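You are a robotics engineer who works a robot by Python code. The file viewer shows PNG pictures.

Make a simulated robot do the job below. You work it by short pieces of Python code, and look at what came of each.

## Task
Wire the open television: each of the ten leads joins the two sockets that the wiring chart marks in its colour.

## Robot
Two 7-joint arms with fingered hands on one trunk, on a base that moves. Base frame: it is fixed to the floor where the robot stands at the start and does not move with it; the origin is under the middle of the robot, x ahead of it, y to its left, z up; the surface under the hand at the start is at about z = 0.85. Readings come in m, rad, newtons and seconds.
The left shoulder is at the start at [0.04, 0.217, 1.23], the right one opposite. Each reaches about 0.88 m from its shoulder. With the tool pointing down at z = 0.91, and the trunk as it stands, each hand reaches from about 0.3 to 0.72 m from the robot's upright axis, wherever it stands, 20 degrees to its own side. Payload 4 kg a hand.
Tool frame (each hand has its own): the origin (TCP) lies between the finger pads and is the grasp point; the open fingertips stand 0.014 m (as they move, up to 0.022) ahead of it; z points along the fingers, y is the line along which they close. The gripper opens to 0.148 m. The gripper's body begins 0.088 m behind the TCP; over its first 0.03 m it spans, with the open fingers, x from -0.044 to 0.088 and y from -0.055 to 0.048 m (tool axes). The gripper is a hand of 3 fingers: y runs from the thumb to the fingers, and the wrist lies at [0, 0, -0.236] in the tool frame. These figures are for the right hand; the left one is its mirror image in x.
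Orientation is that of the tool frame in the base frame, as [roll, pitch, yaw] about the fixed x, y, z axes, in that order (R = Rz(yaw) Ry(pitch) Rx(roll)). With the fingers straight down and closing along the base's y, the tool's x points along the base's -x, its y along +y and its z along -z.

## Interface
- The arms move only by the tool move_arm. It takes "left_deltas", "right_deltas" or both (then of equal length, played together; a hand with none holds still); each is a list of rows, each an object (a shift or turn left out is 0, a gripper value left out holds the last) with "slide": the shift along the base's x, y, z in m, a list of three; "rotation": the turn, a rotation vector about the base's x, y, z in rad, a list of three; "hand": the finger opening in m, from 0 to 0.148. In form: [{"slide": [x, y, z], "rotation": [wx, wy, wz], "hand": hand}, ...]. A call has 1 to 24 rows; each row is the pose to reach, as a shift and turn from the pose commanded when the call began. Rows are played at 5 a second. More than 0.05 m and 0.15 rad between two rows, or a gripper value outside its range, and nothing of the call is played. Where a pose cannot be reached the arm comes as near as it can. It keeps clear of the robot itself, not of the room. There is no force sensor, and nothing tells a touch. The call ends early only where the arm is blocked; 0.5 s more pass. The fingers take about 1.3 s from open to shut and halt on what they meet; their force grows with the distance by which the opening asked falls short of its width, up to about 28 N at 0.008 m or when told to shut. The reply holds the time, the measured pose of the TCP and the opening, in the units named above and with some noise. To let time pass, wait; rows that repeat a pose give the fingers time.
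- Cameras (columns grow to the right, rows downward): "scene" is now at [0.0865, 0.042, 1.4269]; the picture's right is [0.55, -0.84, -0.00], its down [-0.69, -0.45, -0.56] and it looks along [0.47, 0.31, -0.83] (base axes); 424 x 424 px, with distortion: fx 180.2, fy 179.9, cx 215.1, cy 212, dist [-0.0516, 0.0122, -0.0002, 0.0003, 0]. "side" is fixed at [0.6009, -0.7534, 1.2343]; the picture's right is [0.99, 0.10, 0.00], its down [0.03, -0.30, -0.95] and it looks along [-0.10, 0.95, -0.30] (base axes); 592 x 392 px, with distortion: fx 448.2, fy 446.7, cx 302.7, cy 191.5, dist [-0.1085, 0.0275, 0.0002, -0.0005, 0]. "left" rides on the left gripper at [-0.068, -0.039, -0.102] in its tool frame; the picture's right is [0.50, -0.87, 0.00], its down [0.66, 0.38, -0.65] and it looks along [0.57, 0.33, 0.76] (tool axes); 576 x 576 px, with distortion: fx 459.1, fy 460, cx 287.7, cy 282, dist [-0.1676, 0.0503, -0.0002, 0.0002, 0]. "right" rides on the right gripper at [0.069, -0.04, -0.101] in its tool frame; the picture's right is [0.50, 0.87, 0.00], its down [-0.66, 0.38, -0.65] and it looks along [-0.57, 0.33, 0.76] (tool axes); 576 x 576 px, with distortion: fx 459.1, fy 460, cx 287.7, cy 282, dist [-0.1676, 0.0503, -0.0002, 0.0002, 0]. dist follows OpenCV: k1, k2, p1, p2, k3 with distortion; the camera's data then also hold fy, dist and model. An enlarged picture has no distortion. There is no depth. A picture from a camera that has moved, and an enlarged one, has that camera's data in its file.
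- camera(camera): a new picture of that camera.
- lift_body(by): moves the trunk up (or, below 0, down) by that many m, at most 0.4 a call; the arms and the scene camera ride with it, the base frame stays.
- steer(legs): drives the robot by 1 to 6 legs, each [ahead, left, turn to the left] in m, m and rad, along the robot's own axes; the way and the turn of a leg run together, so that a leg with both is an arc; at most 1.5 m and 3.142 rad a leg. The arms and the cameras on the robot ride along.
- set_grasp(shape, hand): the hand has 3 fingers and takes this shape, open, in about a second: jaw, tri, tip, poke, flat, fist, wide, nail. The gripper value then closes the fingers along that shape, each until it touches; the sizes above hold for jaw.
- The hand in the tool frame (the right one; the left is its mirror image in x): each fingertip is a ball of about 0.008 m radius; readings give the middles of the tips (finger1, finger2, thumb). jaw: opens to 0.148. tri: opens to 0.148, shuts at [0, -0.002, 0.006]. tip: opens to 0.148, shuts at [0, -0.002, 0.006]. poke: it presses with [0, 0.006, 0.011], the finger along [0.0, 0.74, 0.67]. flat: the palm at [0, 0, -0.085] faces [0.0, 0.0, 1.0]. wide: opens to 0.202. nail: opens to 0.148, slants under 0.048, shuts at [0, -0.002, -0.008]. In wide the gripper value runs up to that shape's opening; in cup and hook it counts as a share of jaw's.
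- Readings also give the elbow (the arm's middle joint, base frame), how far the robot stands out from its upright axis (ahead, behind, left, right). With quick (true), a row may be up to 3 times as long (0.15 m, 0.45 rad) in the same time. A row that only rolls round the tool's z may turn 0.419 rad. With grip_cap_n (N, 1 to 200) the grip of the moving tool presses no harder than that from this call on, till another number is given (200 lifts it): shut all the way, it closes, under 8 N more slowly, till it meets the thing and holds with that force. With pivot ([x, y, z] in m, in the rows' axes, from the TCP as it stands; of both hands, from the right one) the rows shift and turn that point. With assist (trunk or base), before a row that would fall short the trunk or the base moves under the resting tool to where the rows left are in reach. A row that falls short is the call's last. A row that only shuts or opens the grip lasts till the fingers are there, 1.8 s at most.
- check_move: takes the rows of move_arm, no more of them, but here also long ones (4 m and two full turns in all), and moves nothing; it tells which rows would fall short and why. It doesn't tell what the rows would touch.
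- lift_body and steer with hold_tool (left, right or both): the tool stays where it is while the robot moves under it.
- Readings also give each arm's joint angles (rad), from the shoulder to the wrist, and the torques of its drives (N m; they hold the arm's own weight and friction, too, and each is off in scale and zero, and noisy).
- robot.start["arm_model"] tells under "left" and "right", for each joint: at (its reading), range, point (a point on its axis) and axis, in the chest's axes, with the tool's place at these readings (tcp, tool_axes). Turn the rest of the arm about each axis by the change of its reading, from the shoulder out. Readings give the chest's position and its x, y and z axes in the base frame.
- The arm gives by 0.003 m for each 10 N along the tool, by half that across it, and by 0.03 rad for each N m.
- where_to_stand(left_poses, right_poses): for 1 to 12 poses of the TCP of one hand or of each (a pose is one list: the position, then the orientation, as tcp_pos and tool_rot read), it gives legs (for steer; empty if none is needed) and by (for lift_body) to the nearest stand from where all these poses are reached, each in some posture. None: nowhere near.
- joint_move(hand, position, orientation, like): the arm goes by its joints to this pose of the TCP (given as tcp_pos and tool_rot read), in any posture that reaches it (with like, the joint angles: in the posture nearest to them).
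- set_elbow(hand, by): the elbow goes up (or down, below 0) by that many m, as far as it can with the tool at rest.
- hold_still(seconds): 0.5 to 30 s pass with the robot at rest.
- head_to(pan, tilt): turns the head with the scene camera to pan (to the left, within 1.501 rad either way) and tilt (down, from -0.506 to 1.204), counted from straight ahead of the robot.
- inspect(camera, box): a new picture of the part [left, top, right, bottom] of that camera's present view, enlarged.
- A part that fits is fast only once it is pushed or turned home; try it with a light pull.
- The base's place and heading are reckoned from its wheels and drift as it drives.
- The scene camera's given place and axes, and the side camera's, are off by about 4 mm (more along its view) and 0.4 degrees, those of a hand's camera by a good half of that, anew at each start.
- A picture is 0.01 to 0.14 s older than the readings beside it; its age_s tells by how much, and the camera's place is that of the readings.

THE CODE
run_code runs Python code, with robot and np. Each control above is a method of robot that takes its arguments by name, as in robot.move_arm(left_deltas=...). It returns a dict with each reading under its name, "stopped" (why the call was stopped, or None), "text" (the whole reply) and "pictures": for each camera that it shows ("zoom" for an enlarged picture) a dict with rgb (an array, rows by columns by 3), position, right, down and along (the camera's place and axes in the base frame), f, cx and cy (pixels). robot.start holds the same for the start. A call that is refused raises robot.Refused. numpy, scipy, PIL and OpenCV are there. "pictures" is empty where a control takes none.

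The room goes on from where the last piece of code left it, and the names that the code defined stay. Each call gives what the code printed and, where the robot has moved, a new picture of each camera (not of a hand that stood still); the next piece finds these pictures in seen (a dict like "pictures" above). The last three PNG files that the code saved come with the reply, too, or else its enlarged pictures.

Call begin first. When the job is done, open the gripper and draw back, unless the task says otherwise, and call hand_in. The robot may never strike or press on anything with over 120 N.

Request:
begin()

```text
The code runs in /workdir/runs/start0.
clock: 0.0
left_tcp_pos: [0.4132, 0.4268, 1.1482]
left_tool_rot: [3.141, -0.001, -3.139]
left_width: 0.1478
left_shape: jaw
left_fingertips: [[-0.0706, 0.0404, 0.0059], [0.0707, 0.0414, 0.0061], [0.0, -0.0826, 0.0058]]
left_joint angles: [-0.316, 2.285, 0.209, 1.808, -1.372, 1.503, -1.676]
left_joint torques: [10.46, 11.29, 5.78, -3.71, -0.06, 0.08, 0.01]
left_elbow: [0.1448, 0.4878, 1.4529]
right_tcp_pos: [0.5215, 0.0218, 1.0823]
right_tool_rot: [3.141, -0.002, -3.141]
right_width: 0.148
right_shape: jaw
right_fingertips: [[0.0709, 0.0415, 0.0058], [-0.0709, 0.0409, 0.0053], [0.0, -0.0821, 0.0059]]
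right_joint angles: [1.754, 0.127, -1.557, 1.368, -2.072, 2.012, 2.149]
right_joint torques: [16.79, 0.56, 4.83, -2.33, 0.31, 0.08, -0.39]
right_elbow: [0.399, -0.2328, 1.2957]
trunk travel left (down, up): [-0.4, 0.106]
robot x, y, heading: [-0.0006, -0.0002, -0.003]
stands out: [0.604, 0.276, 0.569, 0.293]
chest position: [0.0063, 0.0012, 1.2295]
chest axes: [[1.0, 0.0, -0.0043], [0.0, 1.0, -0.0018], [0.0043, 0.0018, 1.0]]
head pan, tilt: [0.579, 0.97]
at 0 s; pictures: scene, right, left, side
```

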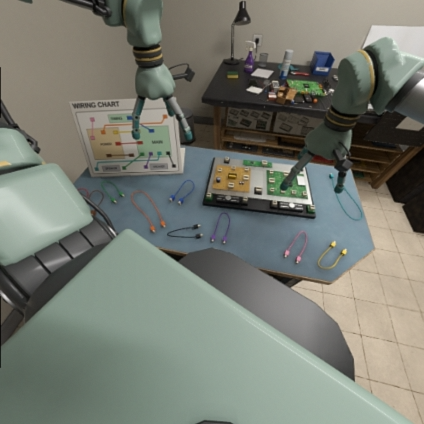

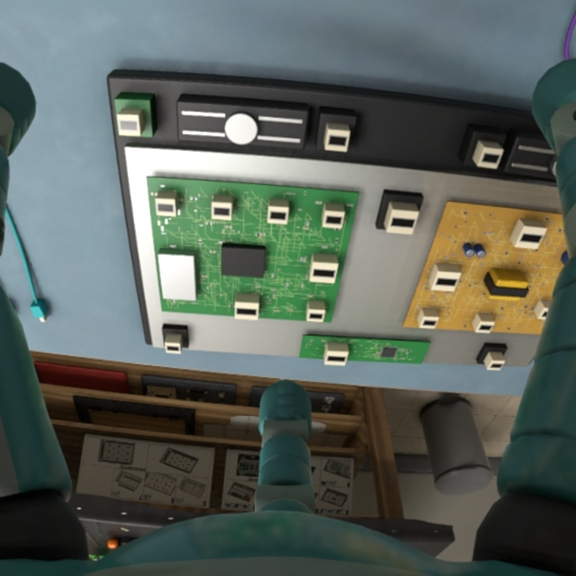

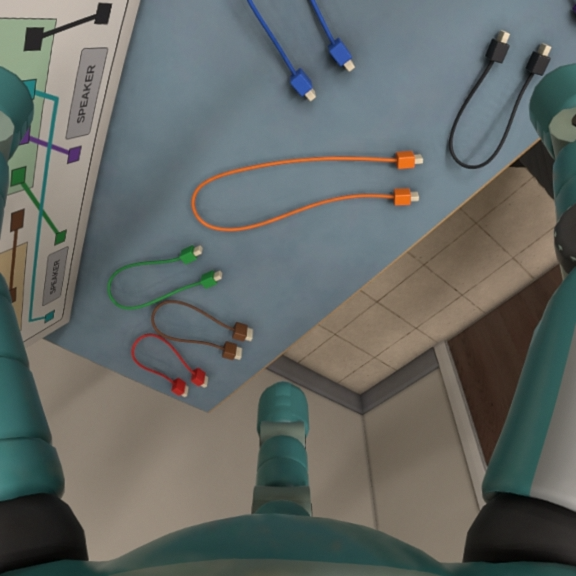

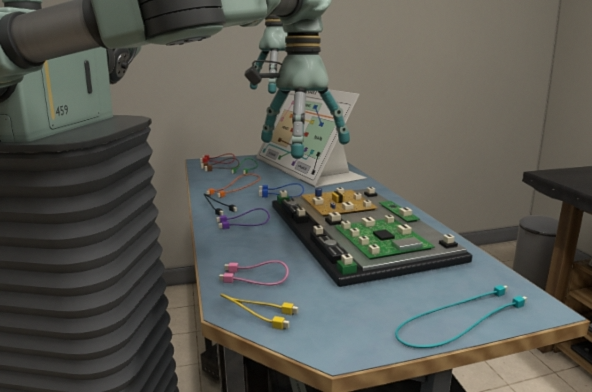

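```python
import json, os
print(os.getcwd(), os.listdir('.'))
print({k:(v if k not in('pictures','text') else '...') for k,v in robot.start.items()})
for k,v in robot.start['pictures'].items():
    print(k,{a:b for a,b in v.items() if a!='rgb'})
r=robot.inspect(camera='scene',box=[60,85,200,185])
r2=robot.inspect(camera='scene',box=[195,135,325,235])
r3=robot.inspect(camera='side',box=[240,80,380,200])
```

```text
/workdir/runs/start0 ['now.json', '.link', '.new', '.mark', '.shown', 'printed.txt', 'pics']
{'stopped': None, 'text': '...', 'clock': 0.0, 'left_tcp_pos': [0.4132, 0.4268, 1.1482], 'left_tool_rot': [3.141, -0.001, -3.139], 'left_width': 0.1478, 'left_shape': 'jaw', 'left_fingertips': [[-0.0706, 0.0404, 0.0059], [0.0707, 0.0414, 0.0061], [0.0, -0.0826, 0.0058]], 'left_joint angles': [-0.316, 2.285, 0.209, 1.808, -1.372, 1.503, -1.676], 'left_joint torques': [10.46, 11.29, 5.78, -3.71, -0.06, 0.08, 0.01], 'left_elbow': [0.1448, 0.4878, 1.4529], 'right_tcp_pos': [0.5215, 0.0218, 1.0823], 'right_tool_rot': [3.141, -0.002, -3.141], 'right_width': 0.148, 'right_shape': 'jaw', 'right_fingertips': [[0.0709, 0.0415, 0.0058], [-0.0709, 0.0409, 0.0053], [0.0, -0.0821, 0.0059]], 'right_joint angles': [1.754, 0.127, -1.557, 1.368, -2.072, 2.012, 2.149], 'right_joint torques': [16.79, 0.56, 4.83, -2.33, 0.31, 0.08, -0.39], 'right_elbow': [0.399, -0.2328, 1.2957], 'trunk travel left (down, up)': [-0.4, 0.106], 'robot x, y, heading': [-0.0006, -0.0002, -0.003], 'stands out': [0.604, 0.276, 0.569, 0.293], 'chest position': [0.0063, 0.0012, 1.2295], 'chest axes': [[1.0, 0.0, -0.0043], [0.0, 1.0, -0.0018], [0.0043, 0.0018, 1.0]], 'head pan, tilt': [0.579, 0.97], 'pictures': '...', 'arm_model': {'left': {'at': [-0.31625, 2.28516, 0.20892, 1.80746, -1.37253, 1.50343, -1.67604], 'range':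 [[-1.15192, 2.96706], [-0.40143, 2.56563], [-2.56563, 2.56563], [0.03491, 2.51327], [-2.86234, 2.86234], [-2.86234, 2.86234], [-3.00197, 3.00197]], 'point': [[0.0347, 0.1442, 0.0012], [0.0347, 0.2144, 0.0014], [0.0568, 0.297, 0.0698], [0.1376, 0.4858, 0.225], [0.2308, 0.4795, 0.2161], [0.4017, 0.4212, 0.1606], [0.4022, 0.4213, 0.1056]], 'axis': [[0.0, -1.0, -0.0018], [0.9517, 0.0006, -0.307], [-0.2011, -0.7544, -0.6248], [-0.0296, 0.6422, -0.7659], [-0.9046, 0.3087, 0.2938], [-0.0966, 0.8596, 0.5018], [-0.0086, -0.0029, 1.0]], 'slides': [False, False, False, False, False, False, False], 'tcp': [0.4037, 0.4218, -0.0751], 'tool_axes': [[-1.0, -0.0015, -0.0086], [-0.0015, 1.0, 0.0029], [0.0086, 0.0029, -1.0]]}, 'right': {'at': [1.75318, 0.12811, -1.55683, 1.36747, -2.07136, 2.01236, 2.14902], 'range': [[-1.15192, 2.96706], [-0.40143, 2.56563], [-2.56563, 2.56563], [0.03491, 2.51327], [-2.86234, 2.86234], [-2.86234, 2.86234], [-3.00197, 3.00197]], 'point': [[0.0347, -0.1486, 0.0007], [0.0347, -0.2188, 0.0006], [0.1415, -0.2328, 0.0207], [0.3944, -0.2357, 0.0689], [0.4505, -0.1615, 0.0808], [0.5104, 0.0171, 0.0951], [0.5108, 0.0172, 0.0401]], 'axis': [[0.0, -1.0, -0.0018], [0.1856, 0.0018, -0.9826], [0.9746, -0.1281, 0.1838], [-0.1873, -0.0156, 0.9822], [0.3172, 0.9453, 0.0755], [-0.4698, 0.7268, -0.5011], [0.007, 0.0032, -1.0]], 'slides': [False, False, False, False, False, False, False], 'tcp': [0.5121, 0.0178, -0.1406], 'tool_axes': [[-1.0, 0.0, -0.007], [0.0, 1.0, 0.0032], [0.007, 0.0032, -1.0]]}}}
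scene {'position': array([0.0865, 0.042 , 1.4269]), 'right': array([ 5.477e-01, -8.367e-01, -8.000e-04]), 'down': array([-0.6931, -0.4531, -0.5606]), 'along': array([ 0.4687,  0.3076, -0.8281]), 'f': 180.2, 'cx': 215.1, 'cy': 212.0, 'fy': 179.9, 'dist': array([-0.0516,  0.0122, -0.0002,  0.0003,  0.    ]), 'model': 'radial', 'age_s': 0.035}
right {'position': array([ 0.452 , -0.0195,  1.1843]), 'right': array([-0.5002,  0.8659,  0.0021]), 'down': array([0.6577, 0.3783, 0.6514]), 'along': array([ 0.5633,  0.3271, -0.7587]), 'f': 459.1, 'cx': 287.7, 'cy': 282.0, 'fy': 460.0, 'dist': array([-0.1676,  0.0503, -0.0002,  0.0002,  0.    ]), 'model': 'radial', 'age_s': 0.051}
left {'position': array([0.4833, 0.3853, 1.2501]), 'right': array([-0.4976, -0.8675,  0.0017]), 'down': array([-0.6564,  0.3778,  0.653 ]), 'along': array([-0.5671,  0.3238, -0.7573]), 'f': 459.1, 'cx': 287.7, 'cy': 282.0, 'fy': 460.0, 'dist': array([-0.1676,  0.0503, -0.0002,  0.0002,  0.    ]), 'model': 'radial', 'age_s': 0.039}
side {'position': array([ 0.6009, -0.7534,  1.2343]), 'right': array([0.9949, 0.1013, 0.    ]), 'down': array([ 0.0307, -0.3013, -0.953 ]), 'along': array([-0.0966,  0.9481, -0.3029]), 'f': 448.2, 'cx': 302.7, 'cy': 191.5, 'fy': 446.7, 'dist': array([-0.1085,  0.0275,  0.0002, -0.0005,  0.    ]), 'model': 'radial', 'age_s': 0.107}
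at 0 s; pictures: 002_zoom.png, 003_zoom.png, 004_zoom.png
```

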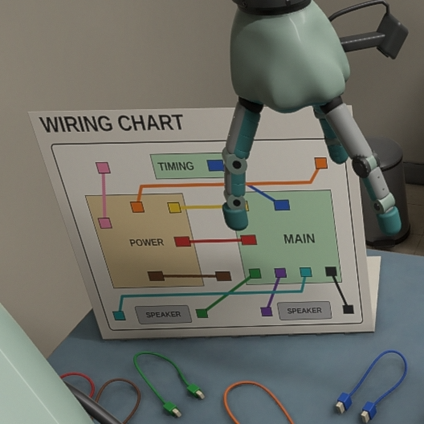

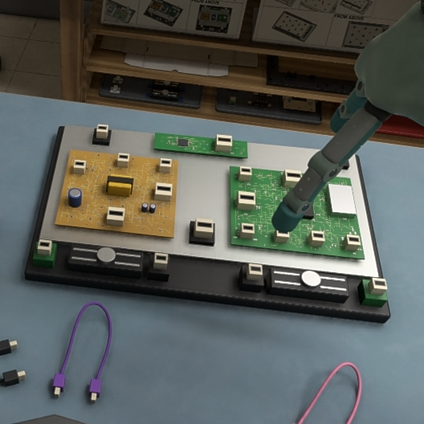

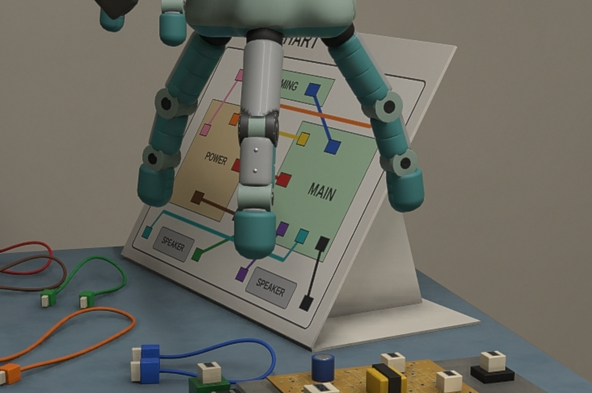

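```python
print({a:b for a,b in r['pictures']['zoom'].items() if a!='rgb'}, r['pictures']['zoom']['rgb'].shape)
a=robot.inspect(camera='left',box=[370,130,466,226])
b=robot.inspect(camera='right',box=[290,180,430,320])
c=robot.inspect(camera='side',box=[210,250,310,340])
```

```text
{'position': array([0.0865, 0.042 , 1.4269]), 'right': array([ 5.477e-01, -8.367e-01, -8.000e-04]), 'down': array([-0.6931, -0.4531, -0.5606]), 'along': array([ 0.4687,  0.3076, -0.8281]), 'f': 516.8, 'cx': 467.2, 'cy': 442.2, 'age_s': 0.035} (424, 424, 3)
at 0 s; pictures: 005_zoom.png, 006_zoom.png, 007_zoom.png
```

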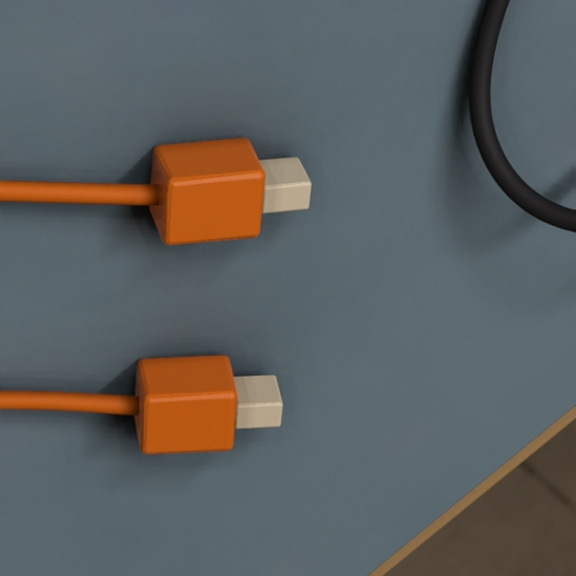

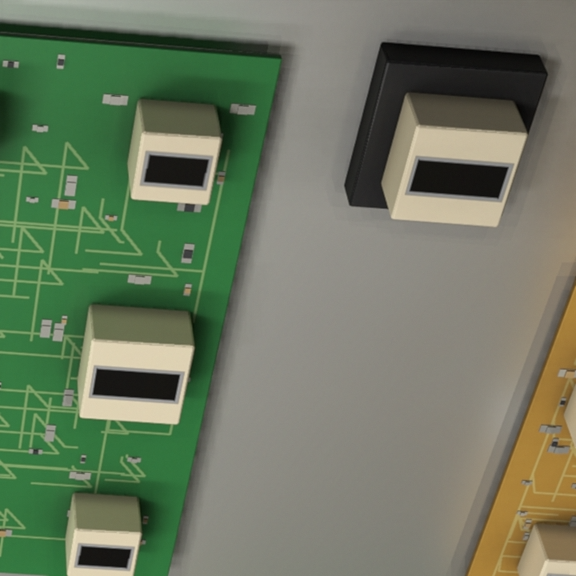

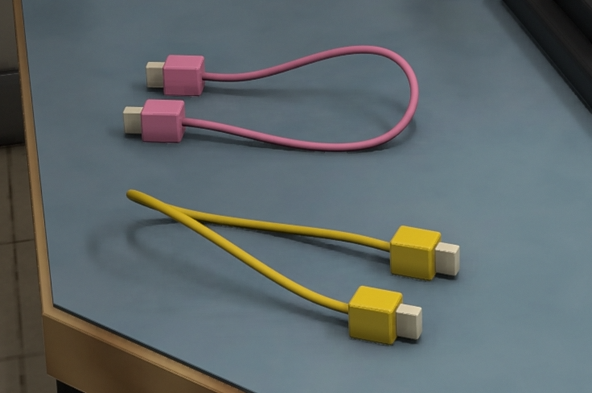

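```python
import time, cv2
from PIL import Image, ImageDraw
from scipy.spatial.transform import Rotation as Rot
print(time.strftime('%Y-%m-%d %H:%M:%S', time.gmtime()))
np.set_printoptions(precision=4, suppress=True, linewidth=160)
def camR(p): return np.stack([p['right'],p['down'],p['along']],1)
def K_(p): return np.array([[p['f'],0,p['cx']],[0,p.get('fy',p['f']),p['cy']],[0,0,1.]])
def D_(p): return np.array(p.get('dist',np.zeros(5)),float)
def ray(p,uv):
    uv=np.array(uv,float).reshape(-1,1,2)
    n=cv2.undistortPointsIter(uv,K_(p),D_(p),None,None,(3,50,1e-10)).reshape(-1,2)
    d=np.c_[n,np.ones(len(n))]@camR(p).T
    return d/np.linalg.norm(d,axis=1,keepdims=True)
def onz(p,uv,z):
    d=ray(p,uv); t=(z-p['position'][2])/d[:,2]
    o=p['position']+d*t[:,None]
    return o[0] if np.ndim(uv)==1 else o
def proj(p,X):
    X0=np.array(X,float); X=X0.reshape(-1,3)
    c=(X-p['position'])@np.linalg.inv(camR(p)).T
    uv,_=cv2.projectPoints(c,np.zeros(3),np.zeros(3),K_(p),D_(p))
    uv=uv.reshape(-1,2)
    return uv[0] if X0.ndim==1 else uv
def tri(obs):
    A=np.zeros((3,3));b=np.zeros(3);L=[]
    for p,uv in obs:
        d=ray(p,uv)[0];M=np.eye(3)-np.outer(d,d);A+=M;b+=M@p['position'];L.append((M,p['position']))
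    X=np.linalg.solve(A,b)
    return X,[float(np.linalg.norm(M@(X-o))) for M,o in L]
S0=robot.start['pictures']
for sh in ['jaw','tri','tip','nail']:
    q=robot.set_grasp(shape=sh,hand='left')
    print(sh,q['left_width'],q['left_fingertips'])
    for w in [0.06,0.04,0.025,0.015,0.0]:
        q=robot.move_arm(left_deltas=[{'hand':w}])
        print('  ',w,q['left_width'],q['left_fingertips'],q['clock'])
print(q['text'])
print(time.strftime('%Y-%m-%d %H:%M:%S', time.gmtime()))
```

```text
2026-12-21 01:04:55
jaw 0.1478 [[-0.0706, 0.0404, 0.0059], [0.0707, 0.0414, 0.0061], [0.0, -0.0826, 0.0058]]
   0.06 0.0586 [[-0.0326, 0.0189, 0.006], [0.0327, 0.0181, 0.006], [-0.0002, -0.0376, 0.0058]] 4.2
   0.04 0.0398 [[-0.022, 0.0135, 0.0053], [0.022, 0.0128, 0.0048], [-0.0011, -0.0264, 0.006]] 5.0
   0.025 0.0227 [[-0.0139, 0.0079, 0.0057], [0.014, 0.0076, 0.0051], [-0.0001, -0.018, 0.0047]] 6.3
   0.015 0.0142 [[-0.0108, 0.0061, 0.005], [0.0111, 0.0062, 0.0051], [0.0001, -0.0134, 0.0049]] 7.1
   0.0 0.0 [[-0.0048, 0.0036, 0.0059], [0.0047, 0.0033, 0.0051], [0.0004, -0.0041, 0.006]] 8.3
tri 0.138 [[-0.0675, 0.0397, 0.0068], [0.0673, 0.0386, 0.0069], [-0.0005, -0.0795, 0.0074]]
   0.06 0.0596 [[-0.033, 0.0195, 0.006], [0.0329, 0.0183, 0.0055], [0.0013, -0.0388, 0.0059]] 11.7
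   0.04 0.0384 [[-0.0227, 0.0136, 0.0067], [0.0223, 0.0143, 0.0062], [0.0001, -0.0267, 0.0055]] 12.8
   0.025 0.0249 [[-0.0141, 0.0085, 0.0039], [0.0139, 0.0081, 0.0038], [0.0001, -0.0189, 0.0053]] 13.9
   0.015 0.0143 [[-0.0121, 0.0076, 0.005], [0.0117, 0.0073, 0.0044], [-0.0003, -0.0149, 0.0067]] 14.8
   0.0 0.0 [[-0.0052, 0.0029, 0.0048], [0.0057, 0.003, 0.0064], [-0.0004, -0.0055, 0.0053]] 16.0
tip 0.1387 [[-0.0668, 0.0386, 0.0076], [0.0684, 0.039, 0.0069], [0.0003, -0.0766, 0.0078]]
   0.06 0.0601 [[-0.0319, 0.0194, 0.0067], [0.0337, 0.0191, 0.0058], [-0.0007, -0.0381, 0.0053]] 19.5
   0.04 0.0407 [[-0.0237, 0.0141, 0.0063], [0.0239, 0.014, 0.0057], [0.0002, -0.0279, 0.0052]] 20.9
   0.025 0.0247 [[-0.0171, 0.0101, 0.0059], [0.0177, 0.0098, 0.0065], [0.0001, -0.02, 0.0062]] 21.9
   0.015 0.0151 [[-0.008, 0.0038, 0.0024], [0.0083, 0.0044, 0.0031], [0.0002, -0.0116, 0.0031]] 22.9
   0.0 0.0 [[-0.0046, 0.0033, 0.006], [0.0053, 0.0023, 0.0063], [0.0007, -0.0048, 0.0068]] 24.1
nail 0.1391 [[-0.0676, 0.0392, 0.0077], [0.0647, 0.0386, 0.0081], [-0.0001, -0.0786, 0.0074]]
   0.06 0.0586 [[-0.0321, 0.0194, -0.0004], [0.0309, 0.0186, -0.001], [0.0007, -0.0388, -0.0014]] 27.5
   0.04 0.0393 [[-0.0244, 0.0137, -0.0076], [0.0235, 0.0136, -0.0082], [0.0002, -0.0274, -0.0085]] 29.1
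   0.025 0.0237 [[-0.0173, 0.0098, -0.008], [0.0164, 0.011, -0.0082], [0.0, -0.0216, -0.0081]] 30.4
   0.015 0.0139 [[-0.0125, 0.0071, -0.0097], [0.0117, 0.0071, -0.0093], [-0.0003, -0.0154, -0.0086]] 31.6
   0.0 0.0 [[-0.0046, 0.0037, -0.0085], [0.0057, 0.0038, -0.0084], [0.0002, -0.0054, -0.008]] 32.8
clock: 32.8
left_tcp_pos: [0.4115, 0.425, 1.1501]
left_tool_rot: [-3.14, -0.003, -3.139]
left_width: 0.0
left_shape: nail
left_fingertips: [[-0.0046, 0.0037, -0.0085], [0.0057, 0.0038, -0.0084], [0.0002, -0.0054, -0.008]]
left_joint angles: [-0.309, 2.286, 0.208, 1.812, -1.37, 1.508, -1.676]
left_joint torques: [10.25, 11.09, 5.79, -3.68, -0.03, 0.04, 0.02]
left_elbow: [0.1439, 0.4895, 1.452]
right_tcp_pos: [0.5212, 0.0219, 1.082]
right_tool_rot: [-3.14, -0.002, -3.141]
right_width: 0.148
right_shape: jaw
right_fingertips: [[0.0709, 0.0415, 0.0058], [-0.0709, 0.0409, 0.0053], [0.0, -0.0821, 0.0059]]
right_joint angles: [1.752, 0.127, -1.557, 1.367, -2.072, 2.012, 2.149]
right_joint torques: [16.52, 0.38, 5.13, -2.37, 0.24, 0.05, -0.39]
right_elbow: [0.3987, -0.2304, 1.2955]
left joints allow a turn about the tool's z of: [1.222, -4.712]
trunk travel left (down, up): [-0.4, 0.106]
robot x, y, heading: [-0.0006, -0.0002, -0.003]
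stands out: [0.604, 0.276, 0.568, 0.292]
chest position: [0.0063, 0.0012, 1.2295]
chest axes: [[1.0, 0.0, -0.0043], [0.0, 1.0, -0.0018], [0.0043, 0.0018, 1.0]]
head pan, tilt: [0.579, 0.97]
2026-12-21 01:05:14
at 33 s; pictures: scene, left, side
```

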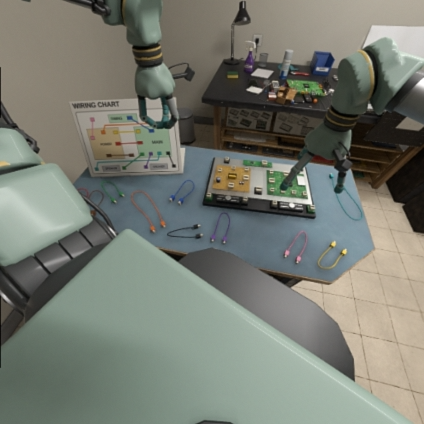

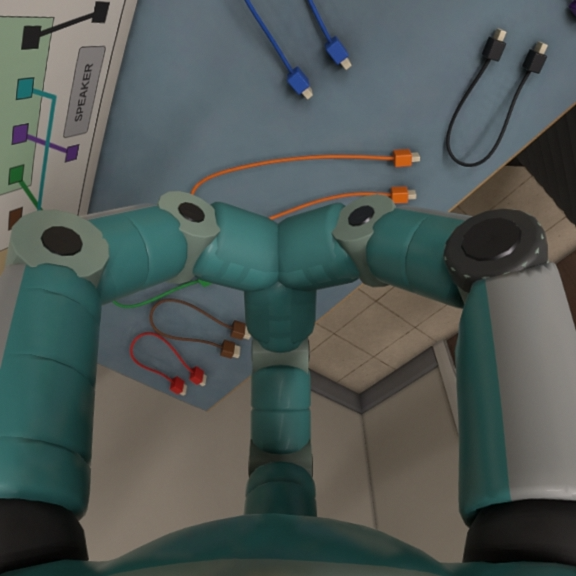

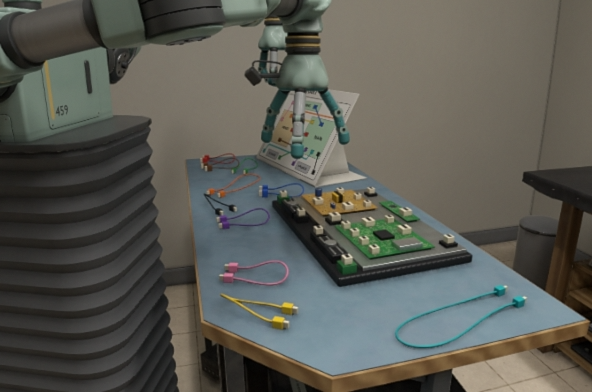

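```python
q=robot.set_grasp(shape='jaw',hand='left')
sc=S0['scene'];sd=S0['side'];lf=S0['left'];rt=S0['right']
print('table corner',tri([(sc,(331,281)),(sd,(203,320))]))
print('table corner2',tri([(sc,(374,249)),(sd,(331,378))]))
for n,uv in dict(c1=(331,281),c2=(374,249),c3=(353,168),c4=(185,147),pinkA=(287,253),pinkB=(299,259),yelA=(333,244),yelB=(344,251),purA=(213,240),purB=(224,241),blkA=(197,226),blkB=(199,235),bluA=(172,198),bluB=(180,201),orA=(152,229),orB=(163,224),grA=(113,200),grB=(121,195),tealA=(331,175),tvNL=(203,203),tvNR=(316,217),tvFL=(214,157),tvFR=(308,167),chartL=(92,177),chartR=(182,175)).items():
    print(n,onz(sc,uv,0.855))
for n,uv in dict(c1=(208,411),c2=(45,340),e=(530,150),or1=(406,160),or2=(402,197),red1=(179,387),red2=(199,378),br1=(241,331),br2=(231,351),g1=(188,255),g2=(209,279),b1=(302,82),b2=(340,52),k1=(497,50),k2=(538,63)).items():
    print(n,onz(lf,uv,0.857))
for n,uv in dict(t1=(499,292),t2=(519,302),c=(588,320),c2=(186,158)).items():
    print(n,onz(sd,uv,0.857))
print(tri([(rt,(130,122)),(sd,(347,260))]))
print(tri([(rt,(173,344)),(sd,(448,236))]))
```

```text
table corner (array([ 0.3935, -0.1927,  0.8462]), [0.0014324439557027772, 0.0014324439557029133])
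table corner2 (array([ 0.5905, -0.2982,  0.8444]), [0.0003772090195999619, 0.00037720901959981134])
c1 [ 0.3902 -0.1886  0.855 ]
c2 [ 0.5818 -0.292   0.855 ]
c3 [ 0.9804 -0.1556  0.855 ]
c4 [0.663  0.6045 0.855 ]
pinkA [ 0.4029 -0.0381  0.855 ]
pinkB [ 0.4047 -0.0794  0.855 ]
yelA [ 0.5221 -0.1634  0.855 ]
yelB [ 0.5162 -0.2024  0.855 ]
purA [0.3078 0.1961 0.855 ]
purB [0.3255 0.1622 0.855 ]
blkA [0.3225 0.2758 0.855 ]
blkB [0.2969 0.2482 0.855 ]
bluA [0.3719 0.4386 0.855 ]
bluB [0.3778 0.4014 0.855 ]
orA [0.2225 0.4051 0.855 ]
orB [0.2604 0.3858 0.855 ]
grA [0.2314 0.6361 0.855 ]
grB [0.2675 0.6289 0.855 ]
tealA [ 0.8702 -0.0762  0.855 ]
tvNL [0.4201 0.3183 0.855 ]
tvNR [ 0.6015 -0.0805  0.855 ]
tvFL [0.6778 0.436  0.855 ]
tvFR [0.863  0.0291 0.855 ]
chartL [0.2649 0.828  0.855 ]
chartR [0.4967 0.488  0.855 ]
c1 [0.0244 0.7882 0.857 ]
c2 [0.2624 0.8867 0.857 ]
e [0.2175 0.2708 0.857 ]
or1 [0.2644 0.3822 0.857 ]
or2 [0.2286 0.4002 0.857 ]
red1 [0.0942 0.7882 0.857 ]
red2 [0.0971 0.7494 0.857 ]
br1 [0.148  0.6441 0.857 ]
br2 [0.1228 0.6768 0.857 ]
g1 [0.2763 0.6279 0.857 ]
g2 [0.2371 0.6282 0.857 ]
b1 [0.3754 0.4326 0.857 ]
b2 [0.382  0.3935 0.857 ]
k1 [0.3228 0.2758 0.857 ]
k2 [0.296  0.2457 0.857 ]
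t1 [ 0.8592 -0.0868  0.857 ]
t2 [ 0.8822 -0.1169  0.857 ]
c [ 0.971  -0.1638  0.857 ]
c2 [0.0126 0.7899 0.857 ]
(array([ 0.6042, -0.0548,  0.8887]), [0.0022431815090138032, 0.002243181509013565])
(array([0.796 , 0.051 , 0.8936]), [0.0037851890605256826, 0.0037851890605253543])
at 34 s; pictures: scene, left, side
```

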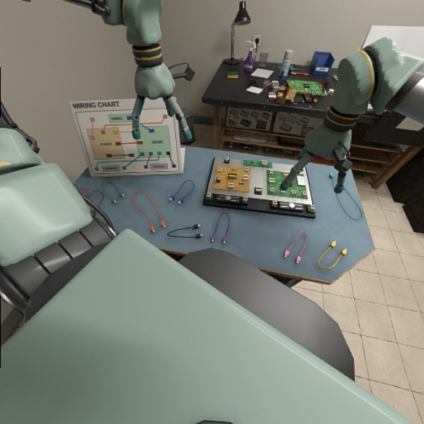

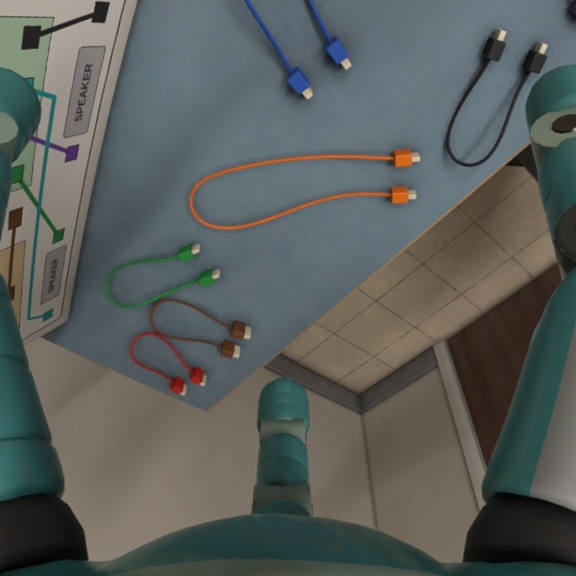

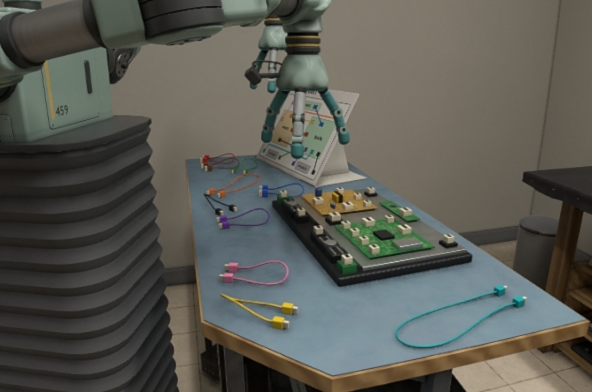

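```python
LAST={'q':q}
def upd(q):
    if 'left_tcp_pos' in q: LAST['q']=q
    return q
def e2R(e): return Rot.from_euler('xyz',e).as_matrix()
def R2e(R): return [float(a) for a in Rot.from_matrix(R).as_euler('xyz')]
def rv2R(v): return Rot.from_rotvec(np.array(v,float)).as_matrix()
def R2rv(R): return Rot.from_matrix(R).as_rotvec()
def Rz(d): return rv2R([0,0,np.radians(d)])
def Ry(d): return rv2R([0,np.radians(d),0])
def Rx(d): return rv2R([np.radians(d),0,0])
def unit(v): v=np.array(v,float); return v/np.linalg.norm(v)
def pose(h,q=None):
    q=q or LAST['q']; return np.array(q[h+'_tcp_pos']),e2R(q[h+'_tool_rot'])
RD=np.diag([-1.,1,-1])
def mkrows(p0,R0,way,step=0.04,rstep=0.12,w=None):
    rows=[];pa,Ra=p0,R0
    for pb,Rb in way:
        pb=np.array(pb,float);dv=R2rv(Rb@Ra.T)
        n=max(1,int(np.ceil(max(np.linalg.norm(pb-pa)/step,np.linalg.norm(dv)/rstep))))
        for i in range(1,n+1):
            rows.append((pa+(pb-pa)*i/n, rv2R(dv*i/n)@Ra))
        pa,Ra=pb,Rb
    return rows
def todelta(p0,R0,rows,w=None):
    out=[]
    for p,R in rows:
        d={'slide':[float(x) for x in p-p0],'rotation':[float(x) for x in R2rv(R@R0.T)]}
        if w is not None: d['hand']=float(w)
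        out.append(d)
    return out
def go(h,p=None,R=None,w=None,step=0.04,rstep=0.12,verbose=True,**kw):
    p0,R0=pose(h)
    p=p0 if p is None else np.array(p,float); R=R0 if R is None else R
    rows=mkrows(p0,R0,[(p,R)],step,rstep)
    while rows:
        ch,rows=rows[:20],rows[20:]
        q=upd(robot.move_arm(**{h+'_deltas':todelta(p0,R0,ch,w)},**kw))
        if q['stopped']:
            print('STOPPED',q['stopped']);break
        p0,R0=ch[-1]
    p1,R1=pose(h)
    if verbose: print(h,'at',p1,'err mm',(p1-p)*1000,'deg',np.degrees(R2rv(R1@R.T)).round(2),'w',q[h+'_width'])
    return q
def chk(h,way,p0=None,R0=None):
    p0,R0=pose(h)
    q=robot.check_move(**{h+'_deltas':todelta(p0,R0,way)})
    return q
def cam(c):
    q=robot.camera(camera=c);upd(q);p=q['pictures'][c];return p
def zoom(c,box):
    q=robot.inspect(camera=c,box=[int(round(b)) for b in box]);return q['pictures']['zoom']
def save(im,name):
    Image.fromarray(np.ascontiguousarray(im)).save(name)
qq=robot.camera(camera='right');print(qq.keys(),qq['text'])
c=chk('right',[(np.array([0.41,-0.06,0.92]),RD)]);print(c['text'])
```

```text
dict_keys(['stopped', 'text', 'taken', 'pictures']) taken
every row is in reach
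right fingertips at the last pose, as now bent (base frame): [[0.338, -0.02, 0.916], [0.48, -0.02, 0.916], [0.409, -0.143, 0.916]]
at 34 s; pictures: scene, side
```

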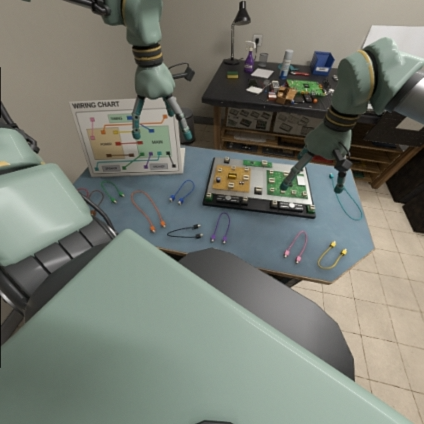

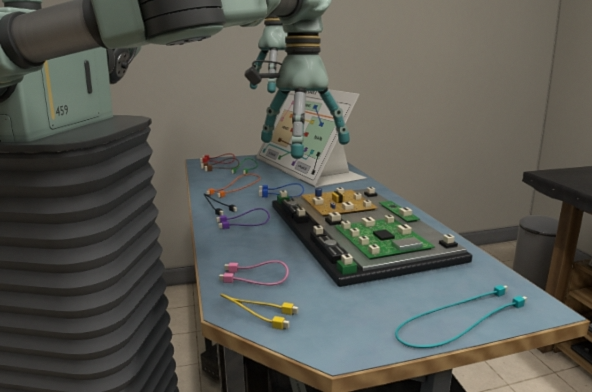

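```python
VW={}
def view(h,name):
    p=cam(h);p['h']=h;VW[name]=p;return p
go('right',[0.39,-0.08,0.93],RD)
p=view('right','pk0')
print(p['position'],p['age_s'])
uv=proj(p,[0.404,-0.058,0.857]);print(uv)
z0=zoom('right',[uv[0]-80,uv[1]-80,uv[0]+80,uv[1]+80]);VW['pk0z']=z0
print(LAST['q']['text'])
```

```text
right at [ 0.3871 -0.0798  0.9318] err mm [-2.9  0.2  1.8] deg [-0.09  0.11  0.03] w 0.148
[ 0.3189 -0.1202  1.032 ] 0.035
[312.7907 203.2422]
clock: 36.3
left_tcp_pos: [0.4118, 0.425, 1.1498]
left_tool_rot: [-3.14, -0.003, -3.139]
left_width: 0.147
left_shape: jaw
left_fingertips: [[-0.071, 0.0406, 0.0053], [0.0716, 0.0403, 0.0062], [0.0003, -0.0816, 0.0057]]
left_joint angles: [-0.312, 2.285, 0.208, 1.808, -1.37, 1.508, -1.679]
left_joint torques: [10.63, 11.2, 5.59, -3.73, -0.05, 0.08, -0.02]
left_elbow: [0.1428, 0.4889, 1.4535]
right_tcp_pos: [0.3871, -0.0798, 0.9318]
right_tool_rot: [-3.14, -0.002, -3.141]
right_width: 0.148
right_shape: jaw
right_fingertips: [[0.0709, 0.0415, 0.0058], [-0.0709, 0.0409, 0.0053], [0.0, -0.0821, 0.0059]]
right_joint angles: [1.435, 0.483, -1.62, 2.122, -2.328, 1.868, 2.62]
right_joint torques: [13.74, 0.3, 4.62, 0.13, 0.32, 0.15, -0.37]
right_elbow: [0.3748, -0.3593, 1.1787]
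right joints allow a turn about the tool's z of: [0.873, -5.934]
trunk travel left (down, up): [-0.4, 0.106]
robot x, y, heading: [-0.0006, -0.0002, -0.003]
stands out: [0.507, 0.276, 0.567, 0.419]
chest position: [0.0052, 0.0007, 1.2296]
chest axes: [[1.0, 0.0, -0.0038], [0.0, 1.0, -0.0011], [0.0038, 0.0011, 1.0]]
head pan, tilt: [0.579, 0.97]
at 36 s; pictures: scene, right, side, 040_zoom.png
```

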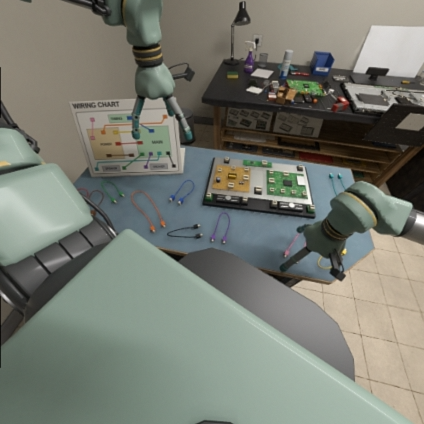

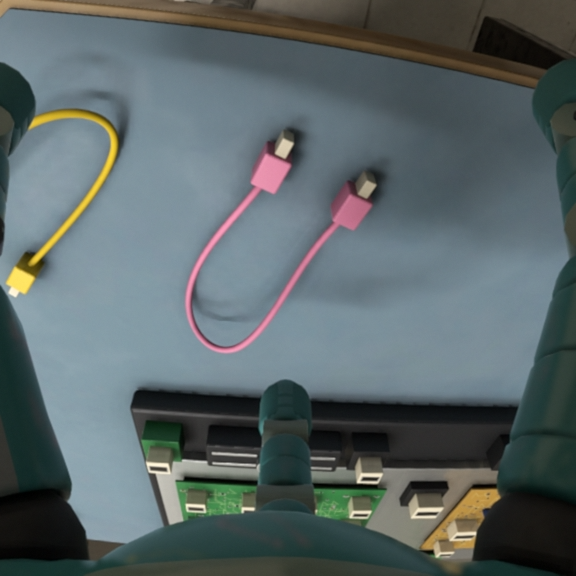

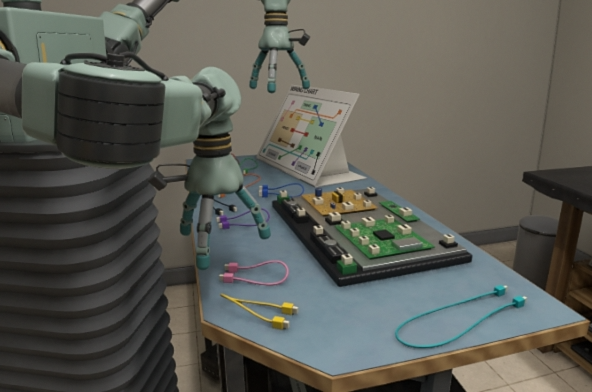

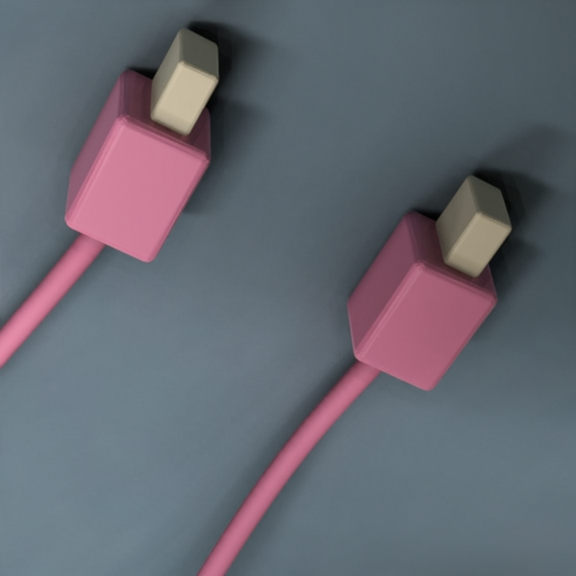

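```python
go('right',[0.42,-0.12,0.93],Rz(70)@RD)
p=view('right','pk1')
uv=proj(p,[0.404,-0.058,0.857]);print(uv)
VW['pk1z']=zoom('right',[uv[0]-80,uv[1]-80,uv[0]+80,uv[1]+80])
go('right',[0.42,-0.12,1.0],Rz(70)@RD)
c=chk('right',[(np.array([0.36,-0.46,0.98]),Rz(70)@RD)]);print(c['text'])
go('right',[0.36,-0.46,0.98],Rz(70)@RD)
print(LAST['q']['text'])
```

```text
right at [ 0.4216 -0.1212  0.9314] err mm [ 1.6 -1.2  1.4] deg [-0.11  0.2   0.11] w 0.148
[298.0506 275.8433]
right at [ 0.4177 -0.1212  0.9997] err mm [-2.3 -1.2 -0.3] deg [ 0.1  -0.07 -0.12] w 0.148
every row is in reach
right fingertips at the last pose, as now bent (base frame): [[0.299, -0.512, 0.973], [0.348, -0.378, 0.974], [0.439, -0.487, 0.973]]
right at [ 0.3621 -0.4594  0.9787] err mm [ 2.1  0.6 -1.3] deg [ 0.1  -0.07 -0.12] w 0.148
clock: 42.7
left_tcp_pos: [0.4117, 0.4228, 1.1495]
left_tool_rot: [3.141, -0.001, -3.139]
left_width: 0.147
left_shape: jaw
left_fingertips: [[-0.071, 0.0406, 0.0053], [0.0716, 0.0403, 0.0062], [0.0003, -0.0816, 0.0057]]
left_joint angles: [-0.314, 2.29, 0.209, 1.799, -1.367, 1.513, -1.686]
left_joint torques: [9.88, 10.73, 5.7, -3.8, -0.05, 0.06, 0.03]
left_elbow: [0.1434, 0.4873, 1.4512]
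right_tcp_pos: [0.3621, -0.4594, 0.9787]
right_tool_rot: [-3.141, 0.002, -1.922]
right_width: 0.148
right_shape: jaw
right_fingertips: [[0.0709, 0.0415, 0.0058], [-0.0709, 0.0409, 0.0053], [0.0, -0.0821, 0.0059]]
right_joint angles: [1.902, 1.468, -1.967, 2.018, -2.131, 1.799, 0.33]
right_joint torques: [6.37, -4.87, 4.78, -0.82, 0.36, 0.19, -0.38]
right_elbow: [0.1024, -0.5765, 1.2374]
right joints allow a turn about the tool's z of: [2.618, -3.316]
trunk travel left (down, up): [-0.4, 0.106]
robot x, y, heading: [-0.0006, -0.0002, -0.003]
stands out: [0.507, 0.276, 0.564, 0.645]
chest position: [0.0044, 0.0002, 1.227]
chest axes: [[1.0, -0.0001, -0.0029], [0.0001, 1.0, 0.0005], [0.0029, -0.0005, 1.0]]
head pan, tilt: [0.579, 0.97]
at 43 s; pictures: scene, right, side, 044_zoom.png
```

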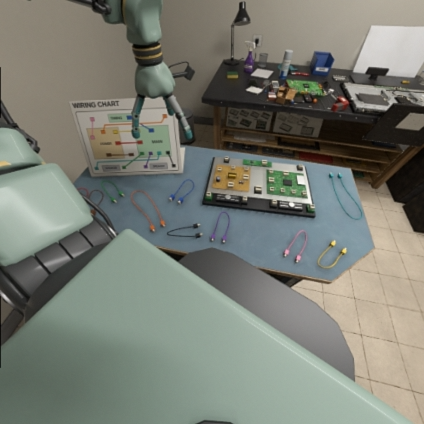

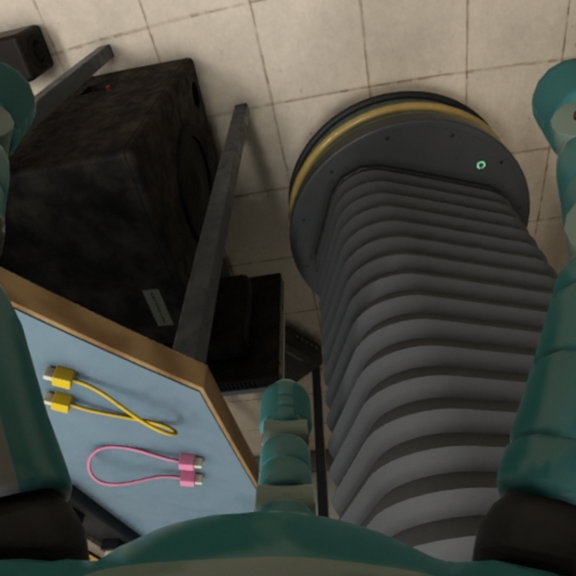

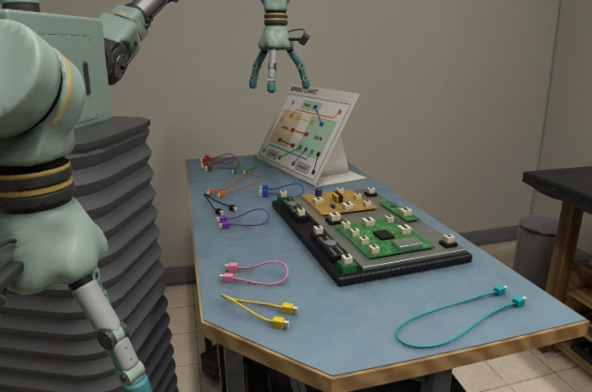

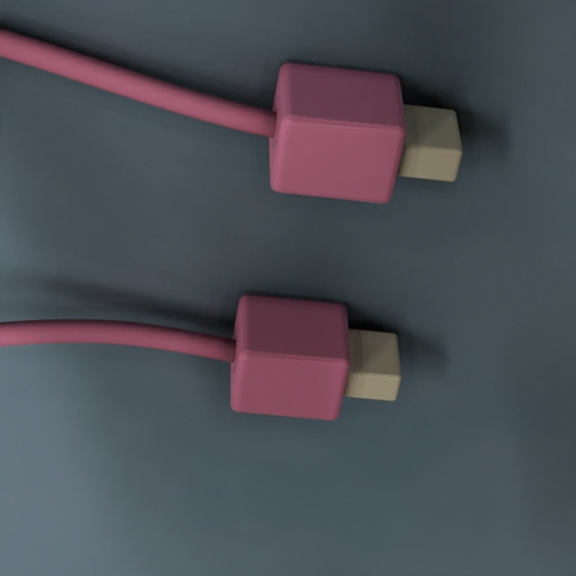

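```python
p=seen['right'];VW['gap']=p
for n,uv in dict(leg=(243,104),leg2=(108,48),spk=(192,60),base=(290,210),box=(282,276),box2=(284,380)).items():
    print(n,[onz(p,uv,z).round(3) for z in (0,0.1,0.3)])
a=VW['pk0z'];b=VW['pk1z']
# plug B (y=-0.079): top corners
for n,(u0,u1) in dict(frontR=((123,119),(402,130)),frontL=((209,157),(389,202)),rearL=((150,261),(271,189)),rearR=((66,219),(279,117)),frontRbot=((127,71),(398,77)),tR=((180,63),(461,152)),tL=((217,77),(458,180)),tRb=((185,29),(455,111))).items():
    print(n,tri([(a,u0),(b,u1)]))
zz=zoom('right',[230,230,400,480])
```

```text
leg [array([ 0.417, -0.147,  0.   ]), array([ 0.413, -0.183,  0.1  ]), array([ 0.406, -0.256,  0.3  ])]
leg2 [array([ 0.739, -0.234,  0.   ]), array([ 0.705, -0.262,  0.1  ]), array([ 0.638, -0.319,  0.3  ])]
spk [array([ 0.545, -0.232,  0.   ]), array([ 0.529, -0.26 ,  0.1  ]), array([ 0.498, -0.317,  0.3  ])]
base [array([0.254, 0.128, 0.   ]), array([0.265, 0.066, 0.1  ]), array([ 0.288, -0.058,  0.3  ])]
box [array([0.236, 0.366, 0.   ]), array([0.249, 0.282, 0.1  ]), array([0.275, 0.115, 0.3  ])]
box2 [array([0.141, 0.884, 0.   ]), array([0.163, 0.753, 0.1  ]), array([0.207, 0.489, 0.3  ])]
frontR (array([ 0.3942, -0.0861,  0.8559]), [0.0003423765441226174, 0.00034237654412278457])
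frontL (array([ 0.3932, -0.075 ,  0.8564]), [0.0004978875033388032, 0.0004978875033387435])
rearL (array([ 0.409 , -0.0742,  0.8561]), [0.0005286315364154768, 0.0005286315364154201])
rearR (array([ 0.4098, -0.0854,  0.8552]), [0.0008888194098339949, 0.0008888194098339789])
frontRbot (array([ 0.3938, -0.0862,  0.8435]), [0.0003707603185290152, 0.0003707603185289277])
tR (array([ 0.3855, -0.0834,  0.8548]), [0.00041694249993058056, 0.000416942499930678])
tL (array([ 0.3847, -0.079 ,  0.8549]), [0.0003727810590645132, 0.00037278105906446375])
tRb (array([ 0.3852, -0.083 ,  0.8448]), [0.00030561816009311695, 0.00030561816009321404])
at 43 s; pictures: 049_zoom.png
```

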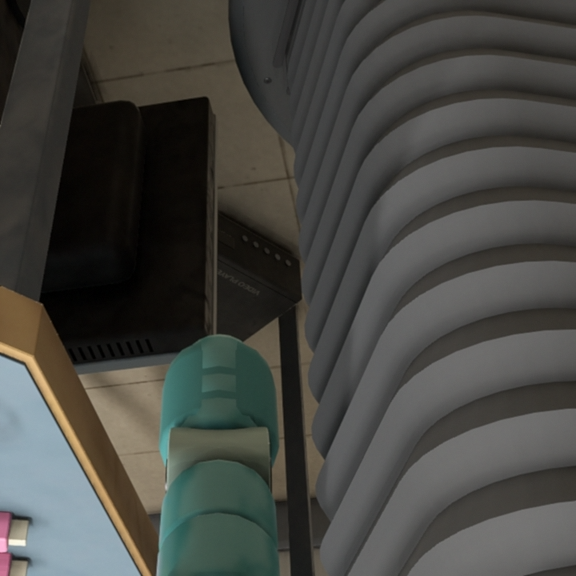

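```python
go('right',[0.42,-0.2,1.02],Rz(40)@RD)
poses=[([0.58,-0.05,1.00],Rz(50)@RD),([0.56,0.0,0.99],Rz(0)@RD),([0.58,0.08,1.02],Rz(10)@Ry(-15)@RD),([0.50,0.14,1.02],Rz(-10)@Rx(15)@RD),([0.54,0.17,1.0],Rz(20)@RD),([0.58,0.12,1.04],Rz(-35)@Ry(-10)@RD)]
for i,(p_,R_) in enumerate(poses):
    c=chk('right',[(np.array(p_),R_)]);print(c['text'].split('\n')[0])
    if 'every row is in reach' not in c['text']: continue
    go('right',p_,R_); upd(robot.hold_still(seconds=0.5))
    view('right','tvR%d'%i)
ims=[VW[k]['rgb'] for k in VW if k.startswith('tvR')]
while len(ims)<6: ims.append(ims[0]*0)
save(np.vstack([np.hstack(ims[:3]),np.hstack(ims[3:6])]),'m.png')
```

```text
right at [ 0.4196 -0.195   1.0222] err mm [-0.4  5.   2.2] deg [0.03 0.1  0.08] w 0.148
every row is in reach
right at [ 0.5765 -0.0528  0.9991] err mm [-3.5 -2.8 -0.9] deg [-0.01 -0.19  0.05] w 0.148
every row is in reach
right at [ 0.5652 -0.0009  0.9904] err mm [ 5.2 -0.9  0.4] deg [ 0.09 -0.46 -0.03] w 0.148
every row is in reach
right at [0.5771 0.0779 1.0186] err mm [-2.9 -2.1 -1.4] deg [-0.19  0.25  0.14] w 0.148
every row is in reach
right at [0.5039 0.1408 1.0215] err mm [3.9 0.8 1.5] deg [ 0.02  0.17 -0.29] w 0.148
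every row is in reach
right at [0.5376 0.1698 0.9969] err mm [-2.4 -0.2 -3.1] deg [ 0.23 -0.04  0.03] w 0.148
every row is in reach
right at [0.579  0.1187 1.0382] err mm [-1.  -1.3 -1.8] deg [-0.02 -0.09 -0.09] w 0.148
at 60 s; pictures: scene, right, side, m.png
```

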